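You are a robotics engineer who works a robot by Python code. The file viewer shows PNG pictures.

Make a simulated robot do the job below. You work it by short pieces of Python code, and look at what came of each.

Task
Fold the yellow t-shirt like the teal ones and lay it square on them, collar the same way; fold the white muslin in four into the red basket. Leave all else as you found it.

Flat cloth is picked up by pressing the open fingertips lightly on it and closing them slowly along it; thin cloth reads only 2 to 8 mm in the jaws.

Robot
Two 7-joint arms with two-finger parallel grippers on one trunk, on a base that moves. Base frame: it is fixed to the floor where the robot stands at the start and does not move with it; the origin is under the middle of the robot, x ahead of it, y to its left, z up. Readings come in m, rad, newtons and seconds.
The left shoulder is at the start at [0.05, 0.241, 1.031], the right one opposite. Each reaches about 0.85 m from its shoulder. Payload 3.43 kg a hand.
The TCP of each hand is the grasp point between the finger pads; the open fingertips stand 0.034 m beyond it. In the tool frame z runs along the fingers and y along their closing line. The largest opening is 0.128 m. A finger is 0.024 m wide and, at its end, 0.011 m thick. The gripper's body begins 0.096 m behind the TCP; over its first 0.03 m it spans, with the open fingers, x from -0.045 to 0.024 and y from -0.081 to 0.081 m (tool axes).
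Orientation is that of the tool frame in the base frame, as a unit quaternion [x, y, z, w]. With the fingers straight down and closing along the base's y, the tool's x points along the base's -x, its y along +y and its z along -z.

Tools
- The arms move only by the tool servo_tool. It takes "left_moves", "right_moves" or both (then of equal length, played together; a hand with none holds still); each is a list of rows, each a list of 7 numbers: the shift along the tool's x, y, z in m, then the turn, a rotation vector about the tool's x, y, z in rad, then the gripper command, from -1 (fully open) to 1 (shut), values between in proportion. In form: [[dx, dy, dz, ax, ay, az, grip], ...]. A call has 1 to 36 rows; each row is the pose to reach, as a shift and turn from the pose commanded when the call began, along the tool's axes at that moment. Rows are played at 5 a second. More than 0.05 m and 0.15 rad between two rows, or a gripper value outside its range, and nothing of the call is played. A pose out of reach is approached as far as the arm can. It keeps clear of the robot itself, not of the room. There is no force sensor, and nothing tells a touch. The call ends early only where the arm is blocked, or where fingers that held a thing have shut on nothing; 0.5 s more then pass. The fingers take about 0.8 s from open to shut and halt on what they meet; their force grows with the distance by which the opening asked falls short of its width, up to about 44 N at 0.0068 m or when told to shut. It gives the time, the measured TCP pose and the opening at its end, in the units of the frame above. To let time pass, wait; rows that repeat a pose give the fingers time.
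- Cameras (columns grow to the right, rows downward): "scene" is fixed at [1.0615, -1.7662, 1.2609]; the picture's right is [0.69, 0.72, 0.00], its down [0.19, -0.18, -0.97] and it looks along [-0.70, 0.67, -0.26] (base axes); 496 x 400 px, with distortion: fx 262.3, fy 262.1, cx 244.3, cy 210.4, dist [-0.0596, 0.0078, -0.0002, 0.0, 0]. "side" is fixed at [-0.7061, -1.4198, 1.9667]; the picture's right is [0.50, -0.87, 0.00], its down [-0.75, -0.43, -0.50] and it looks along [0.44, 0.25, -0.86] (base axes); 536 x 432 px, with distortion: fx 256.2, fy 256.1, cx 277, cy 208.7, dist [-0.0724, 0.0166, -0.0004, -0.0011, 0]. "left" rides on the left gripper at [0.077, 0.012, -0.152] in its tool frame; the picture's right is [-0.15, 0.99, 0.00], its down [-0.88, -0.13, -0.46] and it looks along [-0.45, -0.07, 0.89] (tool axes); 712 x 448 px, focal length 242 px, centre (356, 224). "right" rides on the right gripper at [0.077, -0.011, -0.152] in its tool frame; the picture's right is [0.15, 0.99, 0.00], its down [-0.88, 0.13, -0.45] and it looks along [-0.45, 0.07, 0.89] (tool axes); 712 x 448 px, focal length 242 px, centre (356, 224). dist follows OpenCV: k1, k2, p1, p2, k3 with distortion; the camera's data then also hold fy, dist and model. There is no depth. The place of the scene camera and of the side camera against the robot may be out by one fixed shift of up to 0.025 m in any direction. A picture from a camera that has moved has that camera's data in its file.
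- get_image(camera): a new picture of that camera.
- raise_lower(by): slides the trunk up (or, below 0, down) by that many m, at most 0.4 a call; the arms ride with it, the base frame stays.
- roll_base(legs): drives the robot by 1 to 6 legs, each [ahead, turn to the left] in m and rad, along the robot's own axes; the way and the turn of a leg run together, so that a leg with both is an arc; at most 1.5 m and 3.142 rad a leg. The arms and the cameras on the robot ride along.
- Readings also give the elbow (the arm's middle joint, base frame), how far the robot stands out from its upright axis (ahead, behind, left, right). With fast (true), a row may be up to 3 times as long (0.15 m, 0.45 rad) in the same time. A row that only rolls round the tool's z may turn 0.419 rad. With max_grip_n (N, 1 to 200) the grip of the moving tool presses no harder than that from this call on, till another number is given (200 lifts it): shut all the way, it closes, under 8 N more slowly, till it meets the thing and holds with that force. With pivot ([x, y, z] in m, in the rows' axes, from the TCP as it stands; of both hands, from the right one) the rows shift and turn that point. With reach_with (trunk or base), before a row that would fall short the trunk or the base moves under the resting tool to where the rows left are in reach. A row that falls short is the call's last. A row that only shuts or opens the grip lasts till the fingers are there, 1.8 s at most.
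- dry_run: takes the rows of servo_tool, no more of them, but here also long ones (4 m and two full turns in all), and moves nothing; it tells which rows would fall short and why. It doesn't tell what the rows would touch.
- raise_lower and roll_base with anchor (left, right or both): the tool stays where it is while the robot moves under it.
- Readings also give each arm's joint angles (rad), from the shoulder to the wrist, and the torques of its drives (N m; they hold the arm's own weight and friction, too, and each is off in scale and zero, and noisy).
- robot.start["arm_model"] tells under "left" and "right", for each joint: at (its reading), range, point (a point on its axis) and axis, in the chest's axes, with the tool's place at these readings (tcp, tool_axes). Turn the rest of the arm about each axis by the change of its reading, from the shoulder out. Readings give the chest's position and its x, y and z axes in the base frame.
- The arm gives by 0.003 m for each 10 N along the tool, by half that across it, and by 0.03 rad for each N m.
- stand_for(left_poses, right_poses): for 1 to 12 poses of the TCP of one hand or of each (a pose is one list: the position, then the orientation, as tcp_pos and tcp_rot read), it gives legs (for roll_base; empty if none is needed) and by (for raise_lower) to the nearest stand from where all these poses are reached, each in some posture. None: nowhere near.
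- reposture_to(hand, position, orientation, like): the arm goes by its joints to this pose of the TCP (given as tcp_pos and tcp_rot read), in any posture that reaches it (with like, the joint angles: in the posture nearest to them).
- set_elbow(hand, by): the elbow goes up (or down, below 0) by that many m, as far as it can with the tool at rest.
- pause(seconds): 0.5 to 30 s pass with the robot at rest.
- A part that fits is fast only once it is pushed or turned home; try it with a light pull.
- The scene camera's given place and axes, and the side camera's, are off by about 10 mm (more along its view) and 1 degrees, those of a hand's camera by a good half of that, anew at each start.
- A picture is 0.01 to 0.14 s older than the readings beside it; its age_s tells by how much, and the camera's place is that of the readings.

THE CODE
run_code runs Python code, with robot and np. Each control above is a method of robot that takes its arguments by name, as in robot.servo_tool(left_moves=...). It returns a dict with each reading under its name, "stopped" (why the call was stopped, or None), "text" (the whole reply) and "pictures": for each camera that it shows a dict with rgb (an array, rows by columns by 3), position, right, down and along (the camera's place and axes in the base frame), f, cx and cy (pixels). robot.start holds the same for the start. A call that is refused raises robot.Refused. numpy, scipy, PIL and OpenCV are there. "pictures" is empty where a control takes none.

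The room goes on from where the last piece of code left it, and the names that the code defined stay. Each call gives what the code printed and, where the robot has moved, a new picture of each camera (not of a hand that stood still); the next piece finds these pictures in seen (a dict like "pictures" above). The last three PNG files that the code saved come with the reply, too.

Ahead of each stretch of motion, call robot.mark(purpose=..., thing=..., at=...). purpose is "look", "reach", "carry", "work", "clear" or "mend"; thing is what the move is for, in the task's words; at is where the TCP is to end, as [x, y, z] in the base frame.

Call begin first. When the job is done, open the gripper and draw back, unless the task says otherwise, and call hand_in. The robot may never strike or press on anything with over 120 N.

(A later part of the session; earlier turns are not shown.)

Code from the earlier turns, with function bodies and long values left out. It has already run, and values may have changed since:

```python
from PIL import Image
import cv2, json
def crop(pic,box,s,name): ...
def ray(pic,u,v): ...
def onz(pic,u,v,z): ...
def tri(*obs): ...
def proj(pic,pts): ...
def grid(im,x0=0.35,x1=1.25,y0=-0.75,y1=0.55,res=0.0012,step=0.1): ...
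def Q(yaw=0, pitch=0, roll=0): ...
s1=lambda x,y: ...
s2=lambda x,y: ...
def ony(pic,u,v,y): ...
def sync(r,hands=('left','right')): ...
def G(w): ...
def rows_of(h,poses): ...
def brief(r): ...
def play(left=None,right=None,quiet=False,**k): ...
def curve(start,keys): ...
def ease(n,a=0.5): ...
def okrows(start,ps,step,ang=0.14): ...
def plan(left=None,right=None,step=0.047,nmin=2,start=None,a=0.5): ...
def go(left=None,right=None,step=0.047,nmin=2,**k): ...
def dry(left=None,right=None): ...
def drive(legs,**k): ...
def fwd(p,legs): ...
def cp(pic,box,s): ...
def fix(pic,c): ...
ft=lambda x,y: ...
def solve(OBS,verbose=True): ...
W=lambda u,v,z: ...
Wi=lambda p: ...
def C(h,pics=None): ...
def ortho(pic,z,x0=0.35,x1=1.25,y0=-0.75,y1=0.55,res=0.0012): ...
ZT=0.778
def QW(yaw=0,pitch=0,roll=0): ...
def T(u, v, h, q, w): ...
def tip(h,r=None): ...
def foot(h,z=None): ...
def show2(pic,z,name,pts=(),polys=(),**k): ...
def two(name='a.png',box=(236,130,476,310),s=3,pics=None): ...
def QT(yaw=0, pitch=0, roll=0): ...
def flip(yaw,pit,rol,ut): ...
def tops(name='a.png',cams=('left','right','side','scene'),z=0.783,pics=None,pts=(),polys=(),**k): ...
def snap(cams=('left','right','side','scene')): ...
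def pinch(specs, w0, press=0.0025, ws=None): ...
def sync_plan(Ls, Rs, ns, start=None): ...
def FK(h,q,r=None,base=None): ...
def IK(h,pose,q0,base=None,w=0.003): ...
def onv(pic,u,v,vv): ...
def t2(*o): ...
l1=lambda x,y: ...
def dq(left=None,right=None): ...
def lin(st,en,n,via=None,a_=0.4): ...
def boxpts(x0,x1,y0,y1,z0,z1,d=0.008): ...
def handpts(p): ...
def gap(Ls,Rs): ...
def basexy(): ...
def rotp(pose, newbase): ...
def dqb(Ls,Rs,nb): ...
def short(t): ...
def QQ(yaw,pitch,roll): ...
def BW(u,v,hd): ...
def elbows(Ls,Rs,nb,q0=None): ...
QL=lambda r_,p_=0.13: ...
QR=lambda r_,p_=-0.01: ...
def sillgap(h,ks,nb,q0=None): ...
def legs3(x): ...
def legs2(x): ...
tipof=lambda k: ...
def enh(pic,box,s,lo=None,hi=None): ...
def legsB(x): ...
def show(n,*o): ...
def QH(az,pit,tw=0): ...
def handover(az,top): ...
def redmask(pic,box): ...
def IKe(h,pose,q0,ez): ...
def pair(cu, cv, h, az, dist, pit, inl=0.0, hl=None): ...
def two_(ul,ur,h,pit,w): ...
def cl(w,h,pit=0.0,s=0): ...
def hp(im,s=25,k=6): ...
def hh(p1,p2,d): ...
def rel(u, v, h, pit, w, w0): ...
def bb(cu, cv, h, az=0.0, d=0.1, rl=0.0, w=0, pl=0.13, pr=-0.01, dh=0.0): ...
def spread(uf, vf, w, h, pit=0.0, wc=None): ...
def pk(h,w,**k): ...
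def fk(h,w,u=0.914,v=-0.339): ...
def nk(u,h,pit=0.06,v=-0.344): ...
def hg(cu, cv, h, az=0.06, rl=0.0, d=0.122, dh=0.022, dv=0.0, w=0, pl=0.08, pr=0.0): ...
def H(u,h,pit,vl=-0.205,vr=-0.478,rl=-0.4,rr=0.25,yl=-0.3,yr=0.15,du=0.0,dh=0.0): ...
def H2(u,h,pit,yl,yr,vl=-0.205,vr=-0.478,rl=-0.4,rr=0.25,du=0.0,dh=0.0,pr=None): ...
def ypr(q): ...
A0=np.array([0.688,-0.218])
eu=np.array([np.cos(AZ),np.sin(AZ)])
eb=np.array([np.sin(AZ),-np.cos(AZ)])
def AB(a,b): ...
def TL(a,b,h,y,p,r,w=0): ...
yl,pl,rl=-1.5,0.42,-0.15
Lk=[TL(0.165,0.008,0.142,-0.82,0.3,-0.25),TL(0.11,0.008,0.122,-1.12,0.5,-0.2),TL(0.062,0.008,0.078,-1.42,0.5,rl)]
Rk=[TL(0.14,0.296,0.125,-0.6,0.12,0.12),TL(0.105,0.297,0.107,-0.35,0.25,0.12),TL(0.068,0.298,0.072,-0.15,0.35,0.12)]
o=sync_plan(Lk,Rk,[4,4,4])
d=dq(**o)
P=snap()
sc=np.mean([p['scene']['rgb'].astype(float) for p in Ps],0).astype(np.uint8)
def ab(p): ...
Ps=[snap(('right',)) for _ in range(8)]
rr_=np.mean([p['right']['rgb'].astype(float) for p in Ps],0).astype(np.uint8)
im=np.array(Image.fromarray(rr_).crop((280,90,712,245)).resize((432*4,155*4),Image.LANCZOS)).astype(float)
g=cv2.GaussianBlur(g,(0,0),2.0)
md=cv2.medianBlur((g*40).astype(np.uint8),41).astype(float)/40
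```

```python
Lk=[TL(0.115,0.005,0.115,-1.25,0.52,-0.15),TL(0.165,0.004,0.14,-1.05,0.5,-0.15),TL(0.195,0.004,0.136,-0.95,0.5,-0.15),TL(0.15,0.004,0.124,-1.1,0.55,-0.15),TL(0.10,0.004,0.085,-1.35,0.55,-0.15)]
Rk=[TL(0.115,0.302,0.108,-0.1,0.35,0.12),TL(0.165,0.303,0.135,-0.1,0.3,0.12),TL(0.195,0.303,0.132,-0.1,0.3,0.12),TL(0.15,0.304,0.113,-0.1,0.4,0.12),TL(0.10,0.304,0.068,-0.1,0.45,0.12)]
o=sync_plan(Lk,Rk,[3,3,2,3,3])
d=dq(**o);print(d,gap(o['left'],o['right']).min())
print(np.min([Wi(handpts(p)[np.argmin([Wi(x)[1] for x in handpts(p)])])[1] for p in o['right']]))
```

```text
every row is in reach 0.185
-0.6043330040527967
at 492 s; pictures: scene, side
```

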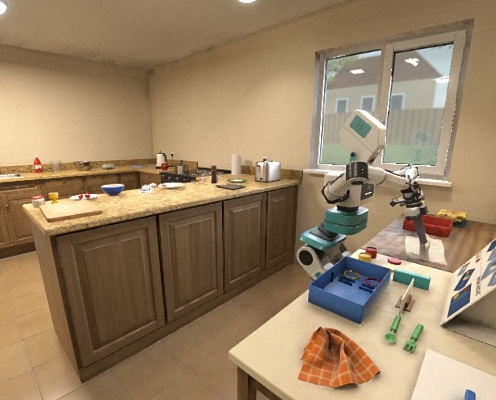

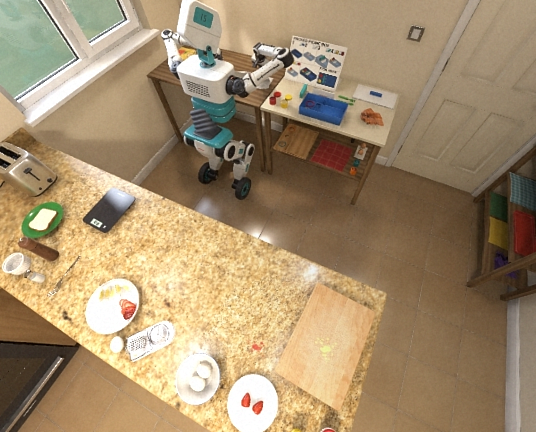

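```python
pts=np.array([Wi(x) for p in o['right'] for x in handpts(p)])
m=pts[:,0]>0.90;print(pts[m,1].min(),pts[pts[:,1]<-0.59][:,2].min(),pts[pts[:,1]<-0.59][:,0].max())
assert pts[m,1].min()>-0.59
robot.mark(purpose="work",thing="white muslin",at=[float(x) for x in o['left'][-1][0]])
r=play(**o)
P=snap()
tops('a.png',pics=P,z=0.781,x0=0.62,x1=1.05,y0=-0.6,y1=-0.13,res=0.0008)
print(tip('left'),tip('right'))
def avg(c,n=8):
    Ps=[snap((c,)) for _ in range(n)]
    return {c:{**Ps[0][c],'rgb':np.mean([p[c]['rgb'].astype(float) for p in Ps],0).astype(np.uint8)}}
crop(avg('right')['right'],(280,70,712,260),4,'b.png')
```

```text
-0.589621948506336 0.9390505199069783 0.8955609447749822
t 495.3 stopped None
  left [ 0.783  -0.1432  0.8918] err [ 0.0004 -0.0023  0.0001] w 0.0015 elbow [0.588, 0.172, 1.106] q [1.948, 0.888, -1.73, 2.363, -1.864, 1.323, -2.878]
  right [ 0.8596 -0.4379  0.8773] err [0.     0.0016 0.0009] w 0.0025 elbow [0.628, -0.732, 1.168] q [2.215, 0.733, -2.142, 2.049, 1.541, -0.988, 1.382]
  base [0.3588, -0.3085, 0.04] chest [0.3603, -0.3065, 1.0311]
[ 0.7876 -0.2078  0.0853] [ 0.8381 -0.4988  0.0689]
at 495 s; pictures: scene, right, left, side, a.png, b.png
```

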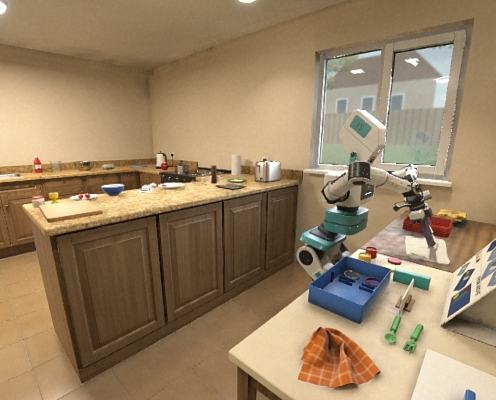

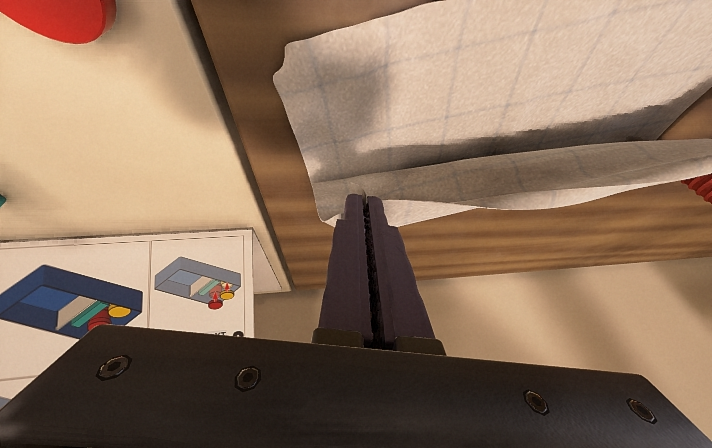

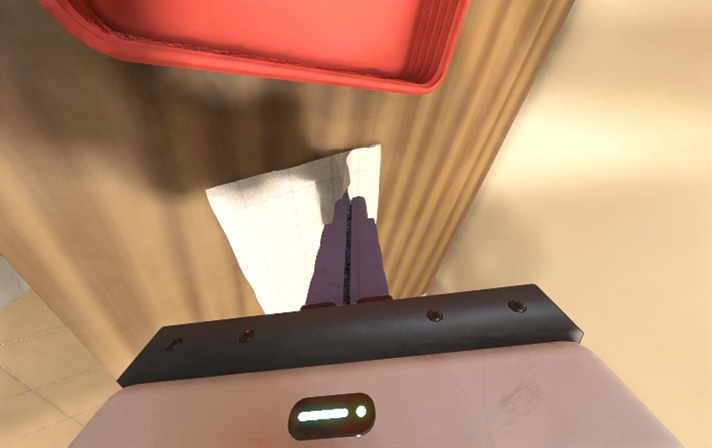

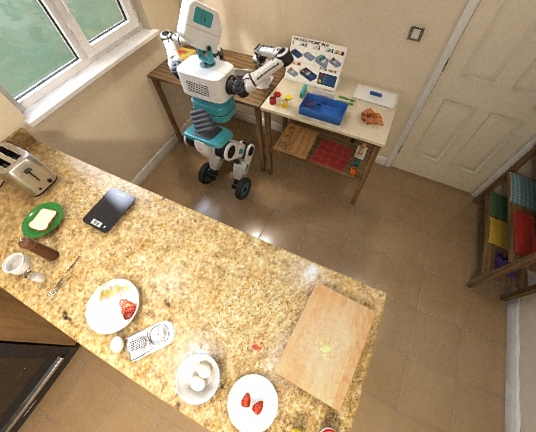

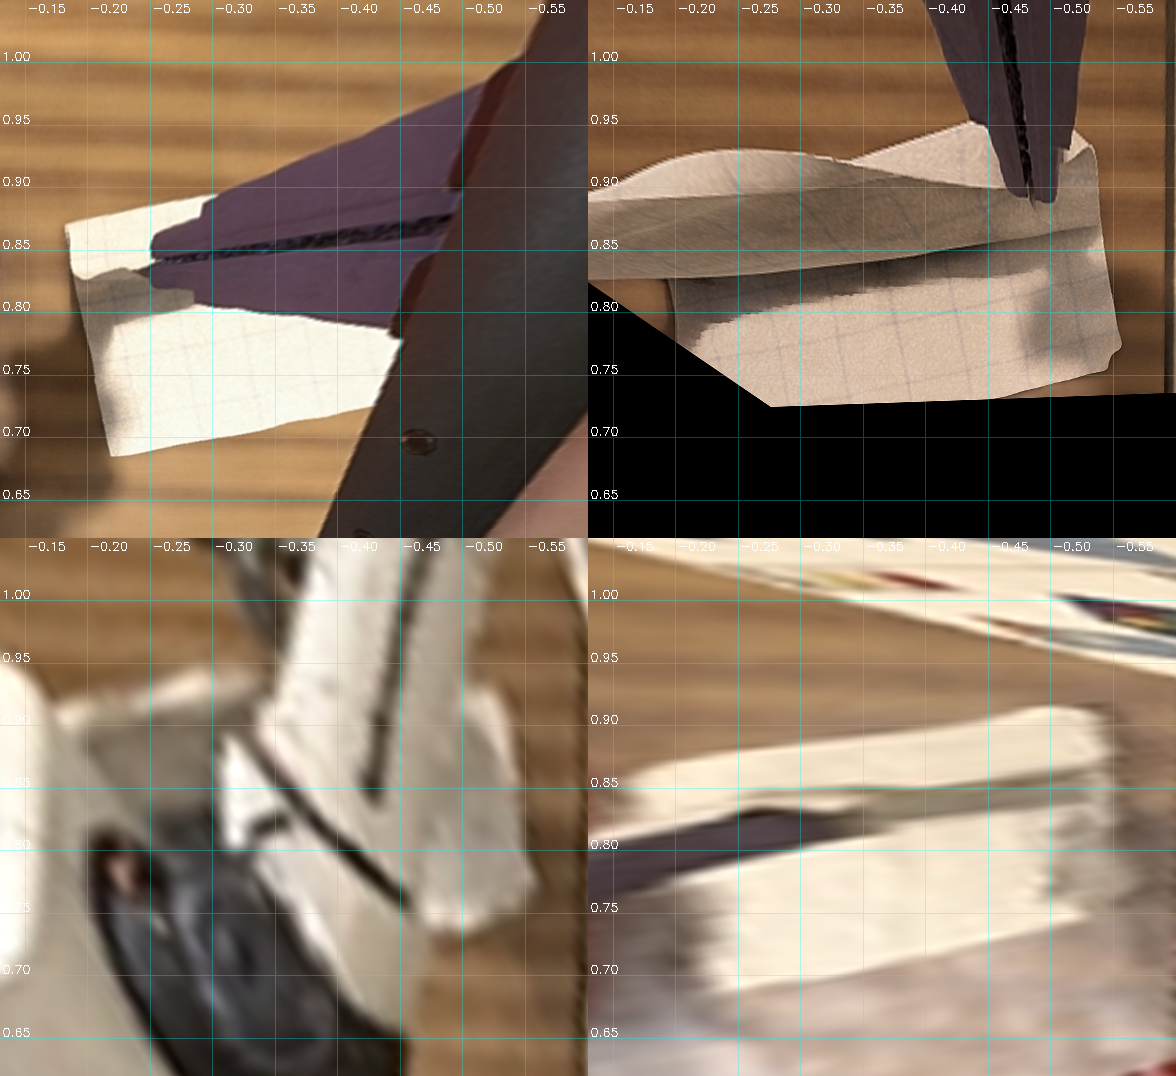

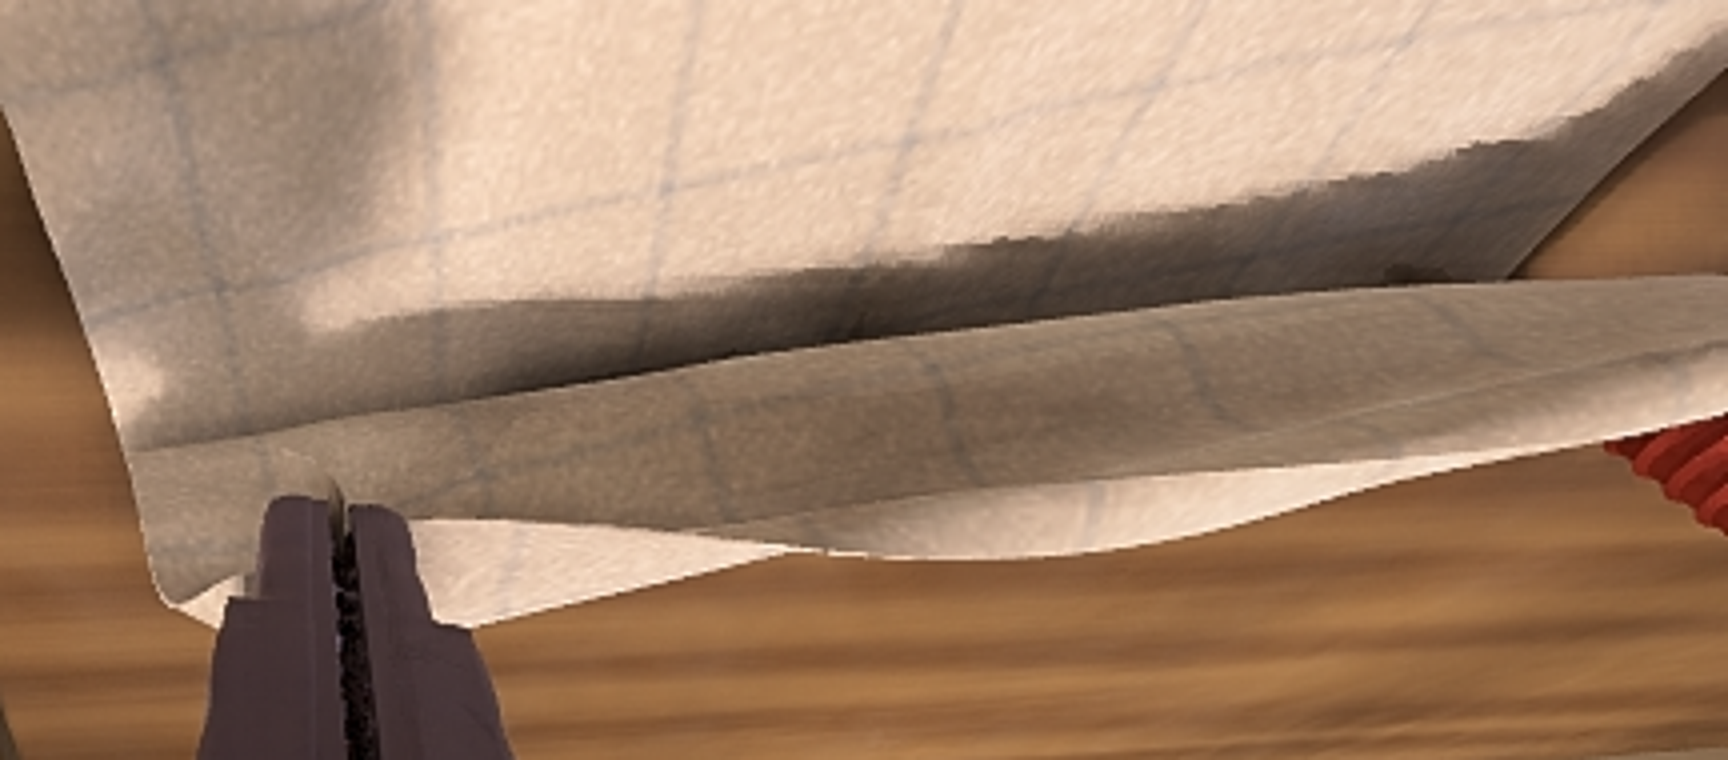

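```python
def KK(aL,hL,aR,hR,yl,pl,pr,bL=0.006,D=0.2945,rr=0.08):
    db=np.sqrt(D**2-(aL-aR)**2-(hL-hR)**2)
    return TL(aL,bL,hL,yl,pl,-0.15),TL(aR,bL+db,hR,-0.1,pr,rr)
ks=[KK(0.14,0.117,0.15,0.106,-1.15,0.55,0.38),KK(0.168,0.136,0.185,0.122,-1.05,0.52,0.3),KK(0.18,0.138,0.207,0.115,-1.0,0.5,0.3),KK(0.135,0.118,0.152,0.09,-1.15,0.55,0.4),KK(0.09,0.082,0.108,0.055,-1.35,0.55,0.45),KK(0.055,0.046,0.076,0.032,-1.45,0.48,0.45)]
o=sync_plan([k[0] for k in ks],[k[1] for k in ks],[2,2,2,3,3,3])
d=dq(**o);print(d,gap(o['left'],o['right']).min())
pts=np.array([Wi(x) for p in o['right'] for x in handpts(p)])
m=pts[:,0]>0.90;print(pts[m,1].min(),pts[:,1].min(),pts[pts[:,1]<-0.58][:,2].min())
assert pts[m,1].min()>-0.59 and 'every row' in d
robot.mark(purpose="work",thing="white muslin",at=[float(x) for x in o['left'][-1][0]])
r=play(**o)
P=snap()
tops('a.png',pics=P,z=0.781,x0=0.62,x1=1.05,y0=-0.6,y1=-0.13,res=0.0008)
print(tip('left'),tip('right'))
crop(avg('right')['right'],(260,70,712,270),4,'b.png')
```

```text
every row is in reach 0.184
-0.5799542182600605 -0.5978469370320335 0.9065745591940418
t 498.8 stopped None
  left [ 0.7414 -0.1544  0.8536] err [-0.0001 -0.0009 -0.0002] w 0.0015 elbow [0.599, 0.167, 1.0959] q [1.894, 0.859, -1.768, 2.463, -1.902, 1.335, -2.85]
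  right [ 0.8343 -0.4391  0.8408] err [-0.0008  0.0007  0.0003] w 0.0025 elbow [0.635, -0.727, 1.163] q [2.187, 0.712, -2.199, 2.154, 1.4, -0.977, 1.539]
  base [0.3588, -0.3085, 0.04] chest [0.3604, -0.3066, 1.0307]
[ 0.743  -0.2157  0.0458] [ 0.8128 -0.4993  0.0323]
at 499 s; pictures: scene, right, left, side, a.png, b.png
```

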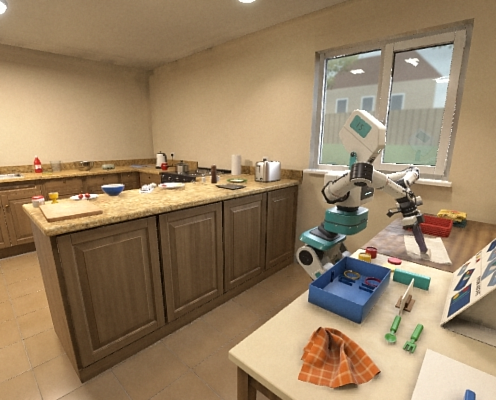

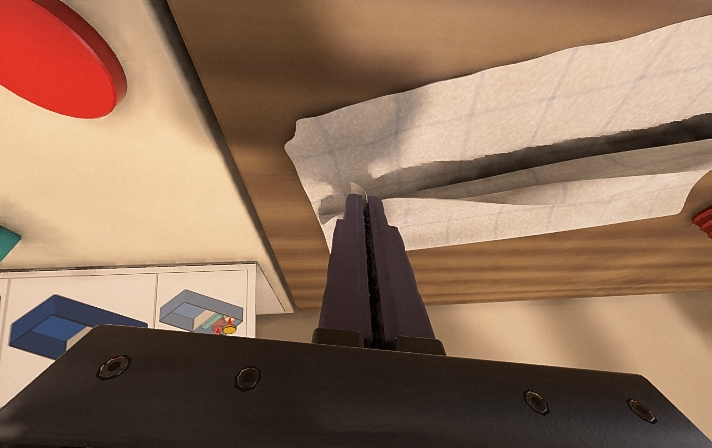

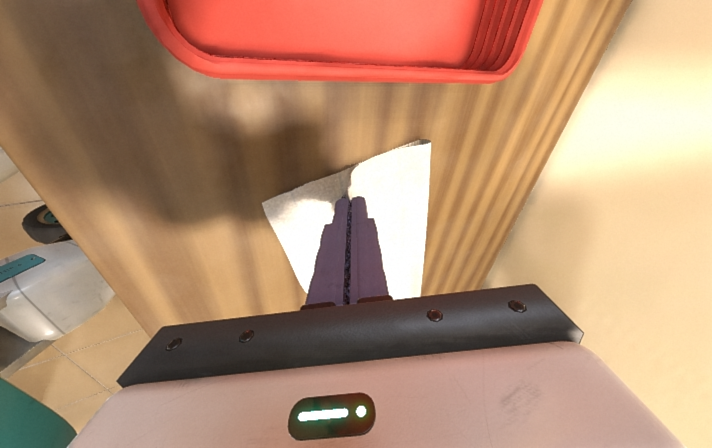

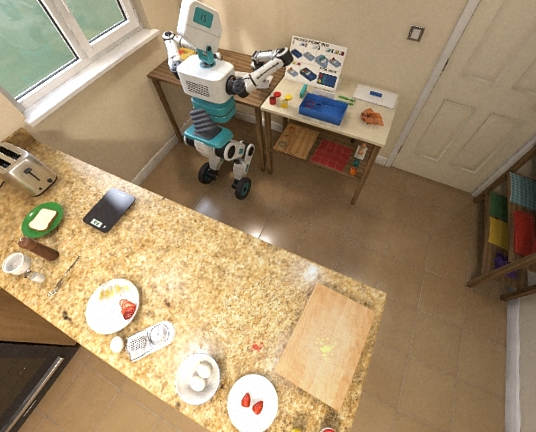

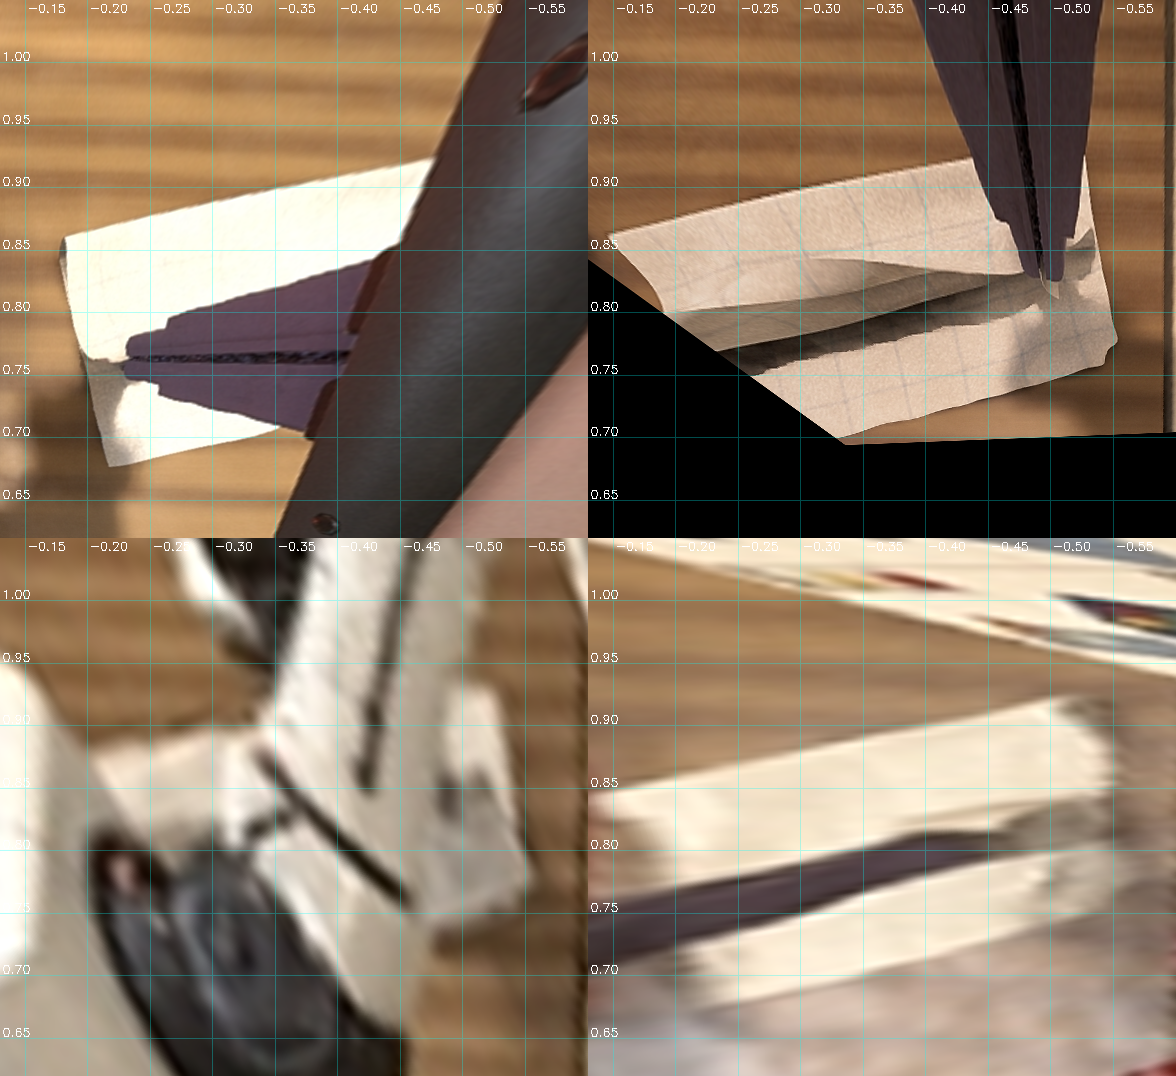

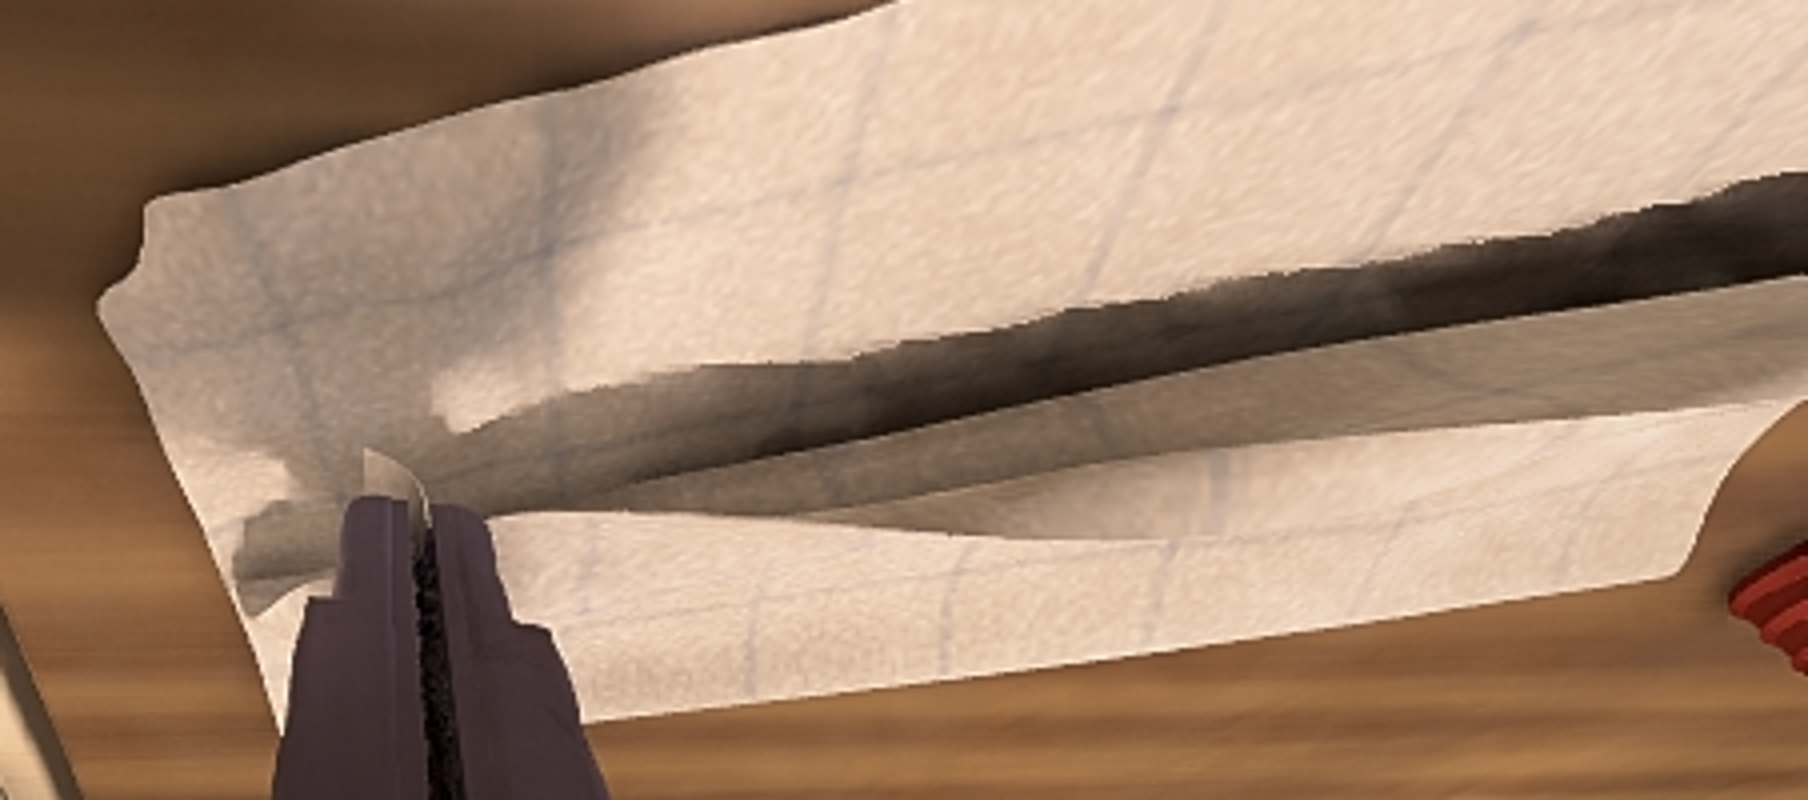

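```python
A0=np.array([0.677,-0.217]);AZ=0.23
eu=np.array([np.cos(AZ),np.sin(AZ)]);eb=np.array([np.sin(AZ),-np.cos(AZ)])
ks=[KK(0.046,0.033,0.058,0.026,-1.45,0.44,0.47,bL=0.011),KK(0.032,0.02,0.05,0.019,-1.45,0.4,0.5,bL=0.009)]
o=sync_plan([k[0] for k in ks],[k[1] for k in ks],[2,2])
d=dq(**o);print(d,gap(o['left'],o['right']).min())
pts=np.array([Wi(x) for p in o['right'] for x in handpts(p)])
print(pts[:,1].min(),pts[pts[:,1]<-0.58][:,2].min())
assert 'every row' in d
robot.mark(purpose="work",thing="white muslin",at=[float(x) for x in o['left'][-1][0]])
r=play(**o)
P=snap()
tops('a.png',pics=P,z=0.782,x0=0.62,x1=1.05,y0=-0.6,y1=-0.13,res=0.0008)
print(tip('left'),tip('right'))
crop(avg('right')['right'],(260,70,712,270),4,'b.png')
```

```text
every row is in reach 0.188
-0.598456621366069 0.8891949855612727
t 500.1 stopped None
  left [ 0.7119 -0.1601  0.829 ] err [ 0.0006 -0.0006  0.    ] w 0.0013 elbow [0.604, 0.165, 1.086] q [1.845, 0.85, -1.789, 2.513, -1.908, 1.326, -2.806]
  right [ 0.8142 -0.4403  0.8273] err [-0.0006  0.0013  0.0006] w 0.0025 elbow [0.635, -0.736, 1.15] q [2.143, 0.749, -2.192, 2.271, 1.223, -1.012, 1.686]
  base [0.3588, -0.3085, 0.04] chest [0.3603, -0.3065, 1.031]
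[ 0.7109 -0.2194  0.0202] [ 0.7941 -0.499   0.0195]
at 500 s; pictures: scene, right, left, side, a.png, b.png
```

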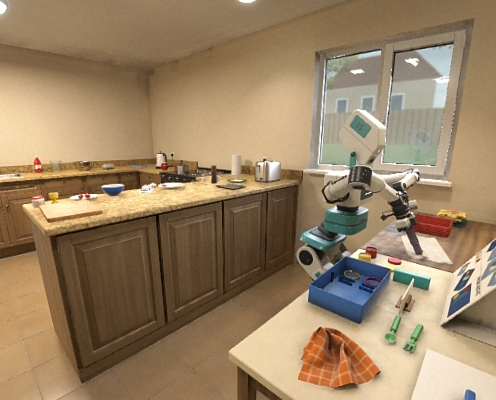

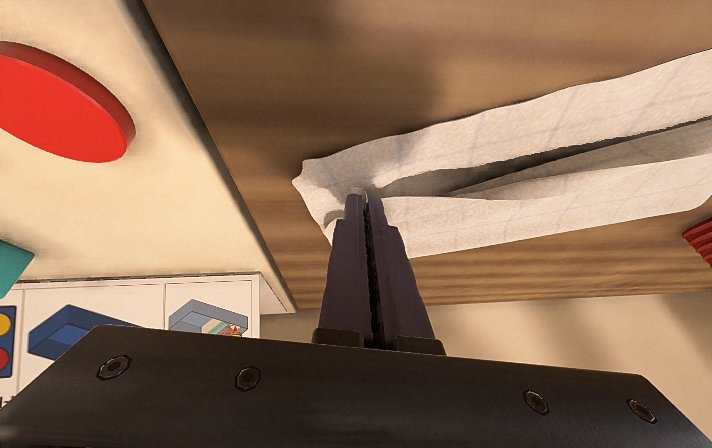

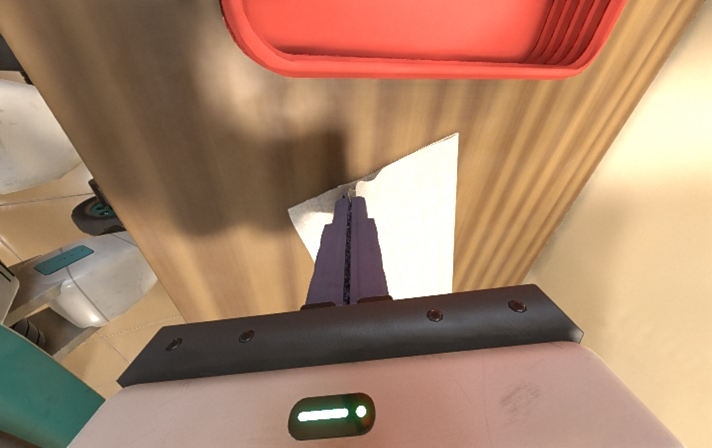

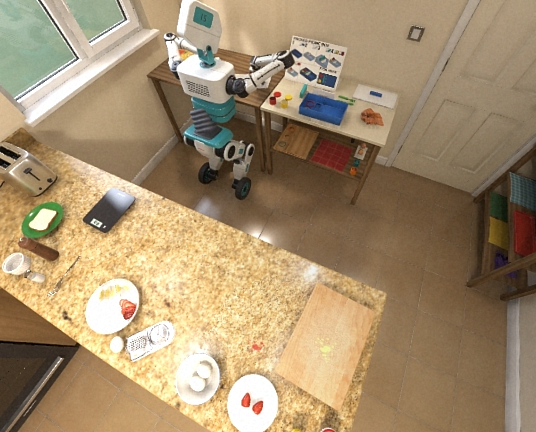

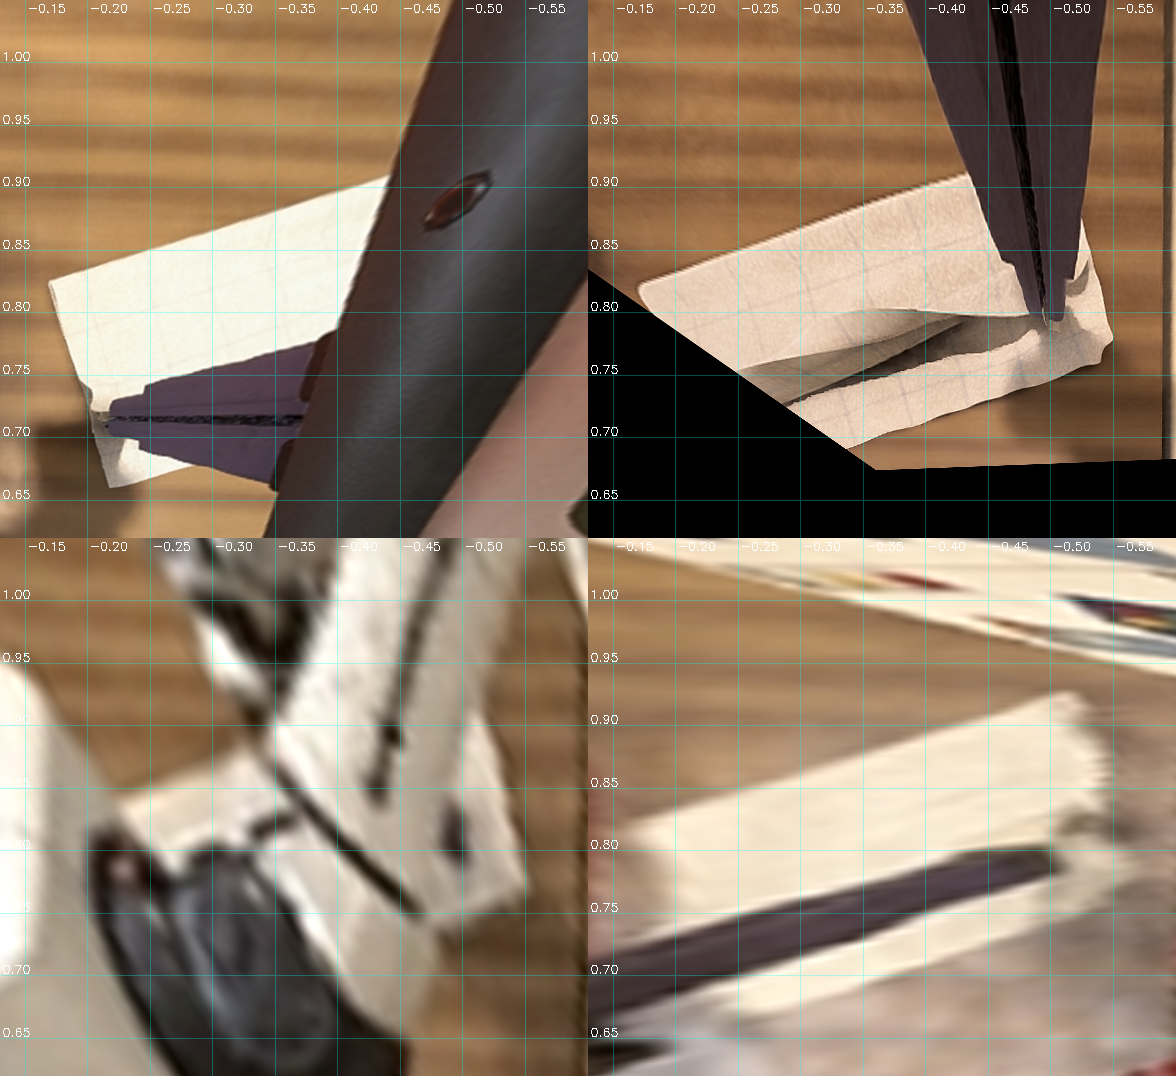

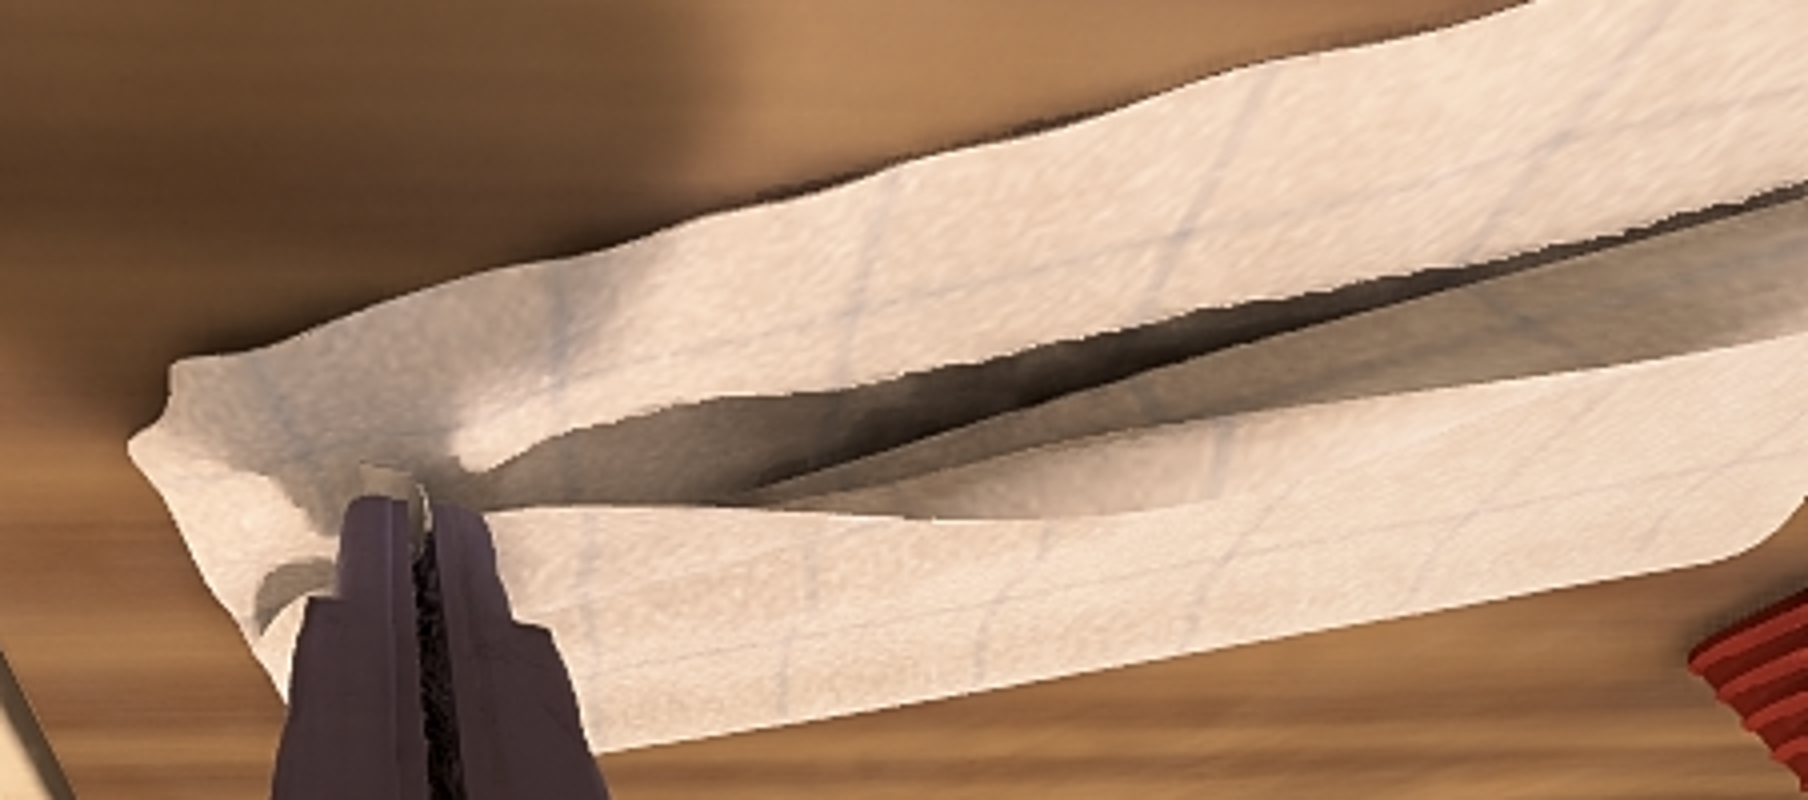

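```python
PL=avg('left');PR=avg('right')
def hpm(im,k=1100,bl=2.0,ms=41):
    g=np.log(im[...,0]*0.3+im[...,1]*0.4+im[...,2]*0.3+1);g=cv2.GaussianBlur(g,(0,0),bl)
    lo=np.percentile(g,30);hi=g.max()
    md=cv2.medianBlur(np.clip((g-lo)/(hi-lo)*255,0,255).astype(np.uint8),ms).astype(float)/255*(hi-lo)+lo
    return np.clip(128+k*(g-md),0,255).astype(np.uint8)
def big(pic,box,s): return np.array(Image.fromarray(pic['rgb']).crop(box).resize(((box[2]-box[0])*s,(box[3]-box[1])*s),Image.LANCZOS)).astype(float)
im=big(PL['left'],(280,120,470,310),5)
Image.fromarray(np.hstack([im.astype(np.uint8),np.repeat(hpm(im,4000,3)[...,None],3,2)])).save('a.png')
im=big(PR['right'],(380,100,712,270),5)
Image.fromarray(hpm(im,1800,2.5)).save('b.png')
a=show2(C('right',PR),0.783,None,x0=0.66,x1=0.95,y0=-0.56,y1=-0.15,res=0.0003)
Image.fromarray(a).save('c.png')
```

```text
at 500 s; pictures: a.png, b.png, c.png
```

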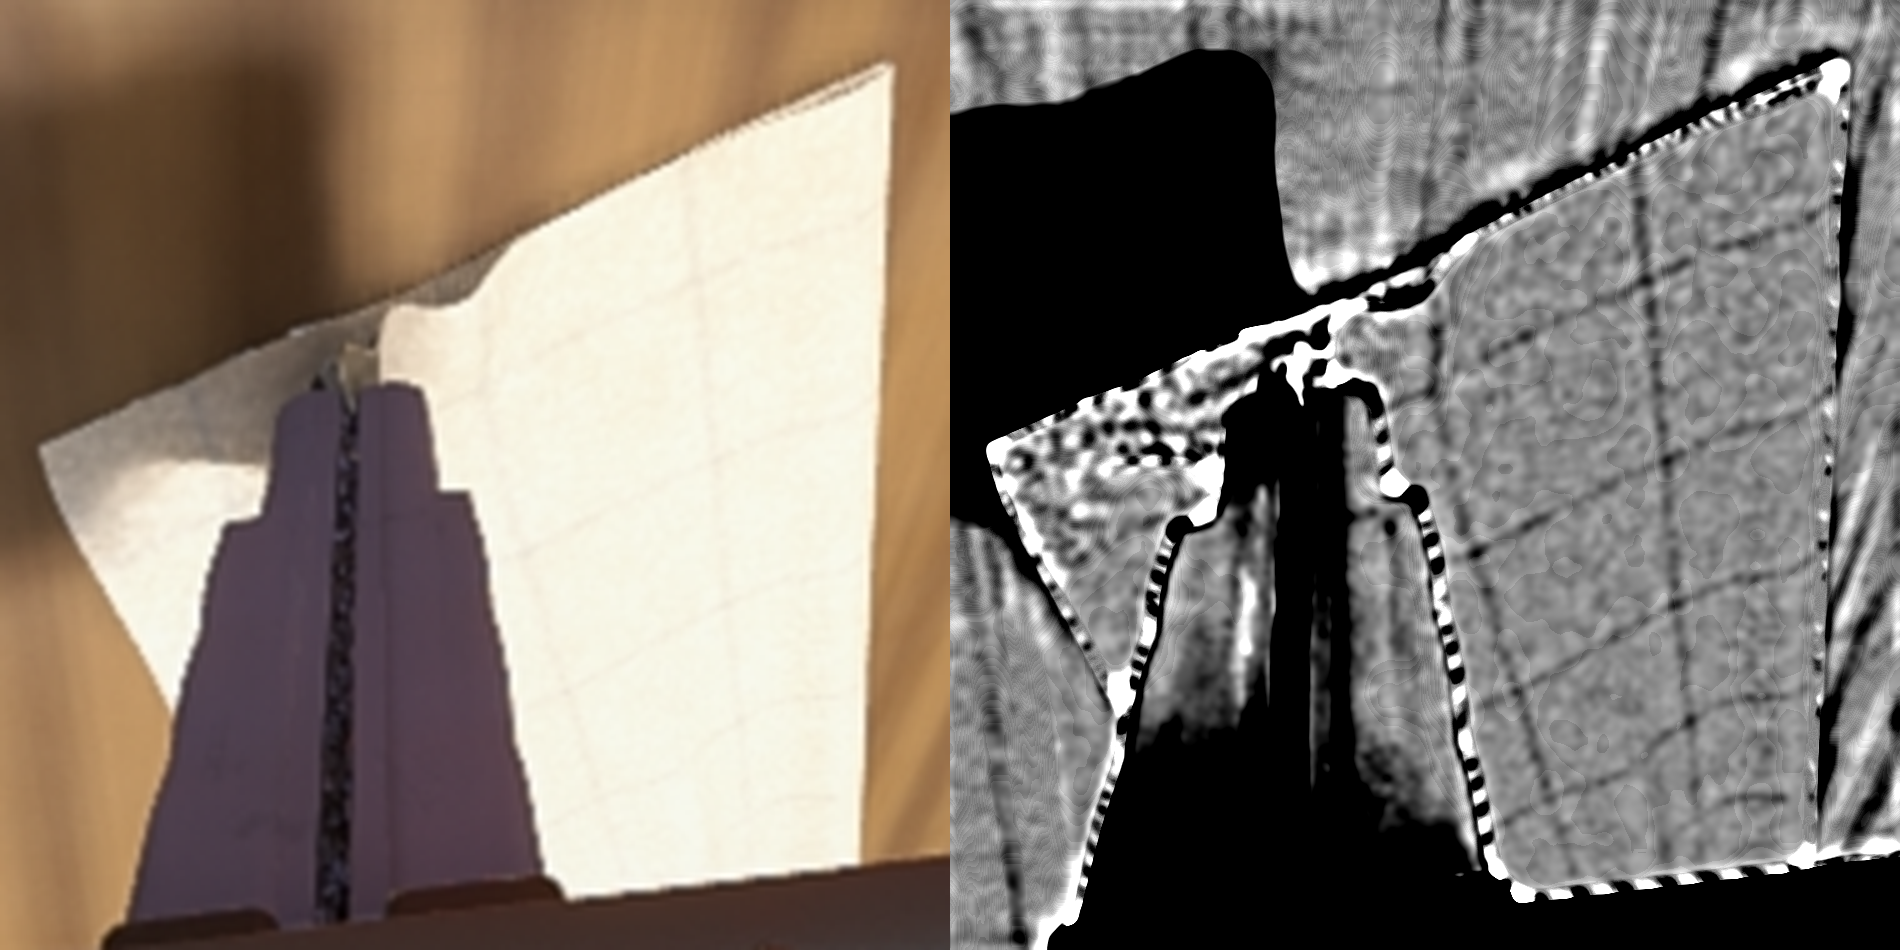

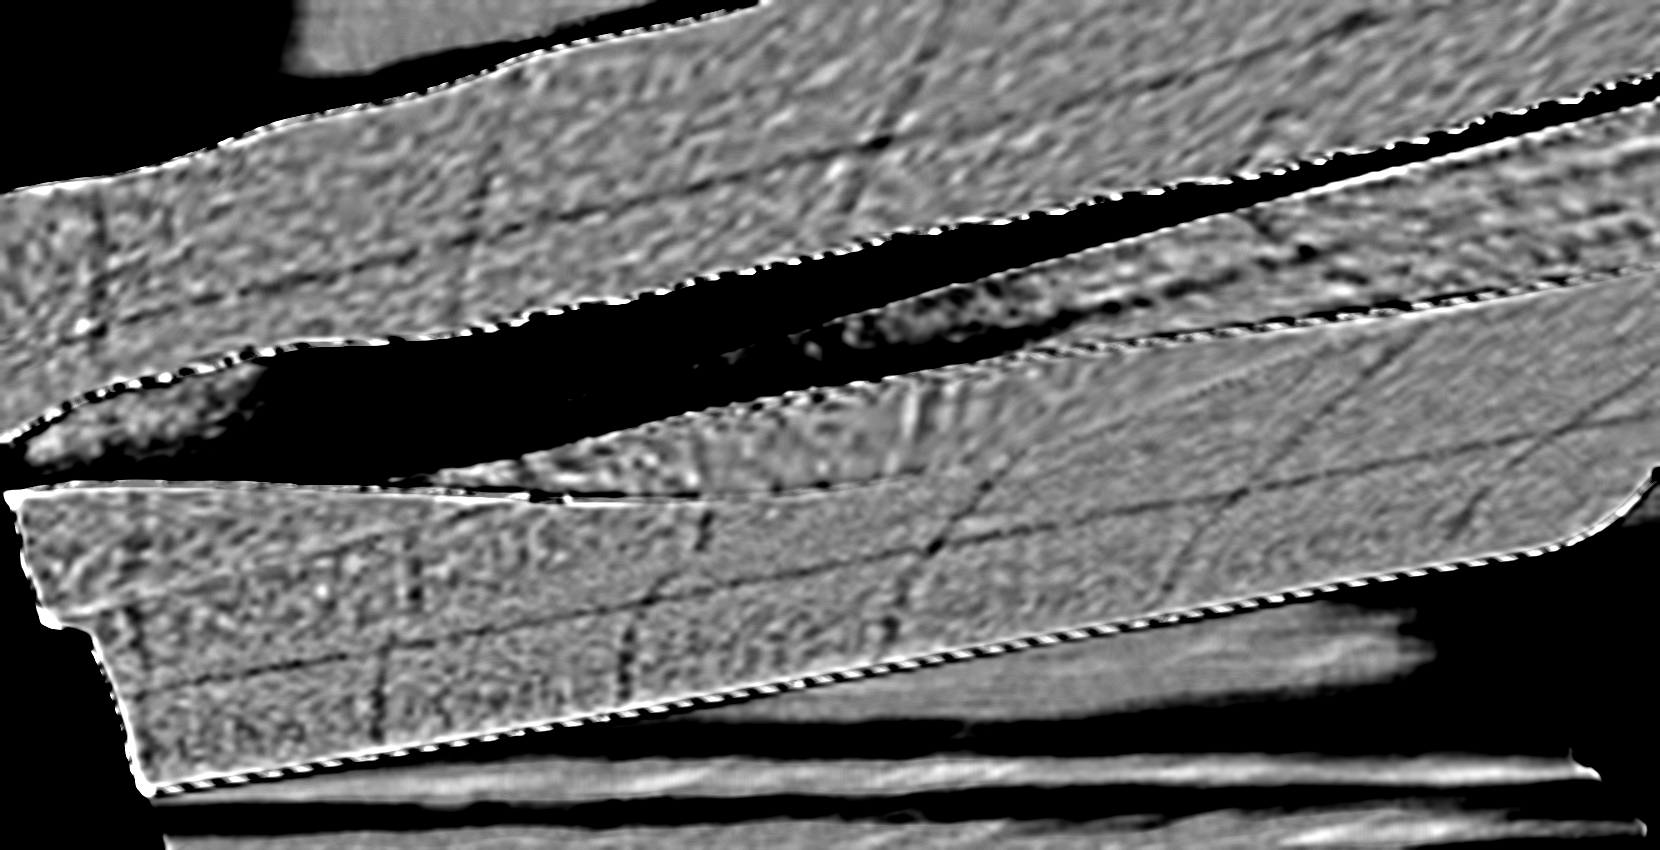

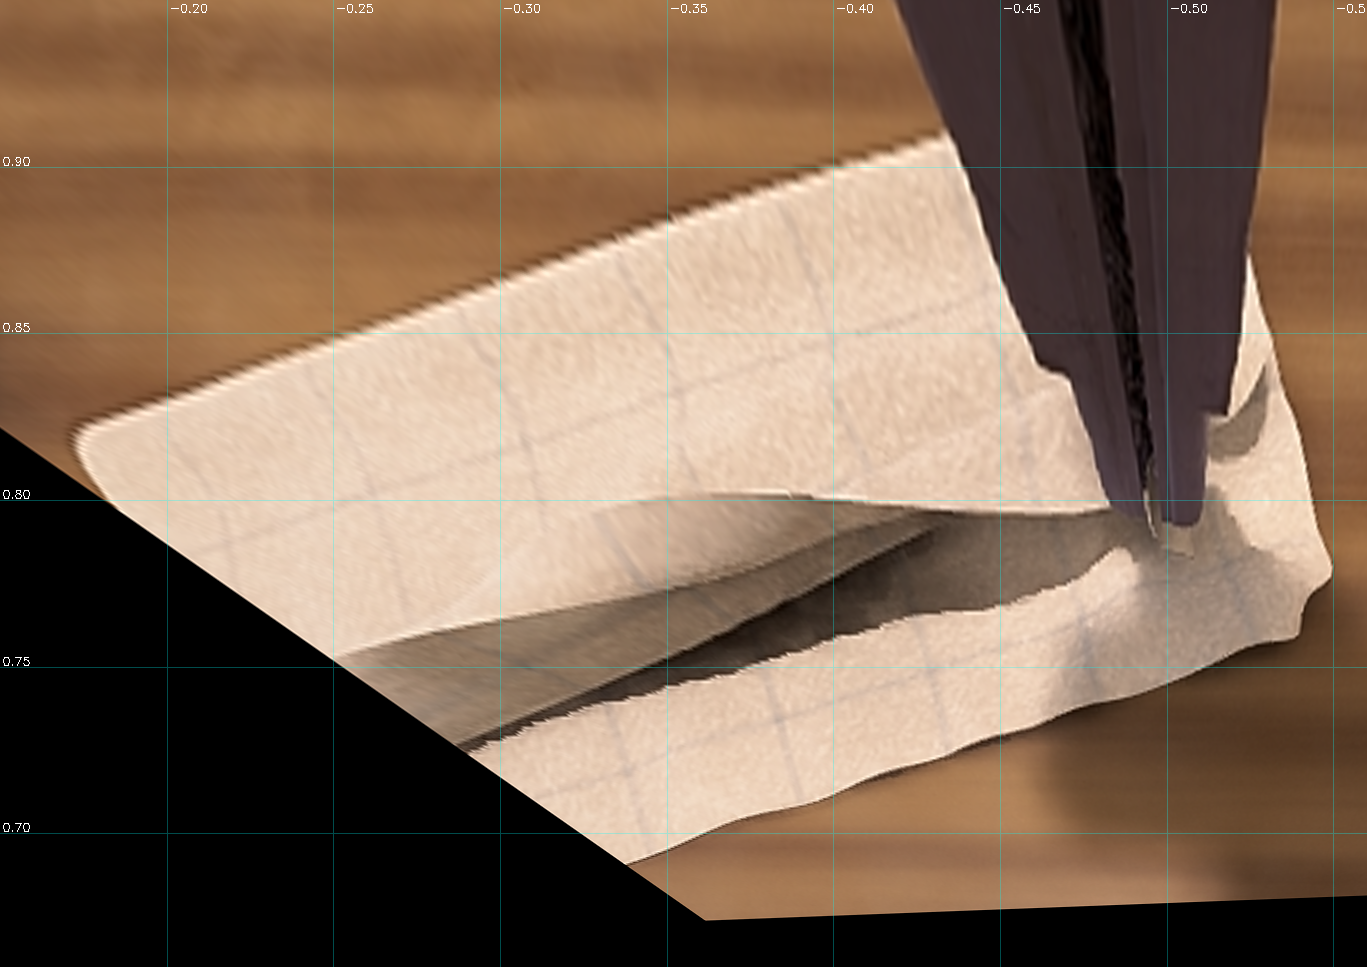

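```python
A0=np.array([0.660,-0.218]);AZ=0.30
eu=np.array([np.cos(AZ),np.sin(AZ)]);eb=np.array([np.sin(AZ),-np.cos(AZ)])
def abt(h):
    d=tip(h)[:2]-A0;return np.round([d@eu,d@eb,tip(h)[2]],4)
print(abt('left'),abt('right'))
ks=[KK(0.063,0.021,0.057,0.0195,-1.45,0.42,0.5,bL=0.015,D=0.292)]
o=sync_plan([k[0] for k in ks],[k[1] for k in ks],[3])
d=dq(**o);print(d)
assert 'every row' in d
robot.mark(purpose="work",thing="white muslin",at=[float(x) for x in o['left'][-1][0]])
r=play(**o)
print(abt('left'),abt('right'))
PL=avg('left');PR=avg('right')
im=big(PL['left'],(270,110,470,310),4)
Image.fromarray(np.hstack([im.astype(np.uint8),np.repeat(hpm(im,4000,3)[...,None],3,2)])).save('a.png')
a=show2(C('right',PR),0.783,None,x0=0.66,x1=0.95,y0=-0.56,y1=-0.15,res=0.0003)
Image.fromarray(a).save('c.png')
a=show2(C('left',PL),0.783,None,x0=0.64,x1=0.95,y0=-0.5,y1=-0.15,res=0.0004)
Image.fromarray(a).save('b.png')
```

```text
[0.0482 0.0164 0.0202] [0.0451 0.3081 0.0195]
every row is in reach
t 501.2 stopped None
  left [ 0.7244 -0.1547  0.8298] err [-0.0003 -0.0009  0.0001] w 0.0015 elbow [0.6, 0.169, 1.084] q [1.841, 0.867, -1.794, 2.484, -1.916, 1.316, -2.847]
  right [ 0.8244 -0.4345  0.8276] err [-0.0003  0.0001  0.0004] w 0.0025 elbow [0.641, -0.729, 1.15] q [2.129, 0.721, -2.178, 2.225, 1.241, -1.007, 1.672]
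  base [0.3588, -0.3085, 0.04] chest [0.3604, -0.3067, 1.031]
[0.0623 0.016  0.0211] [0.0566 0.3064 0.0198]
at 501 s; pictures: scene, right, left, side, a.png, c.png, b.png
```

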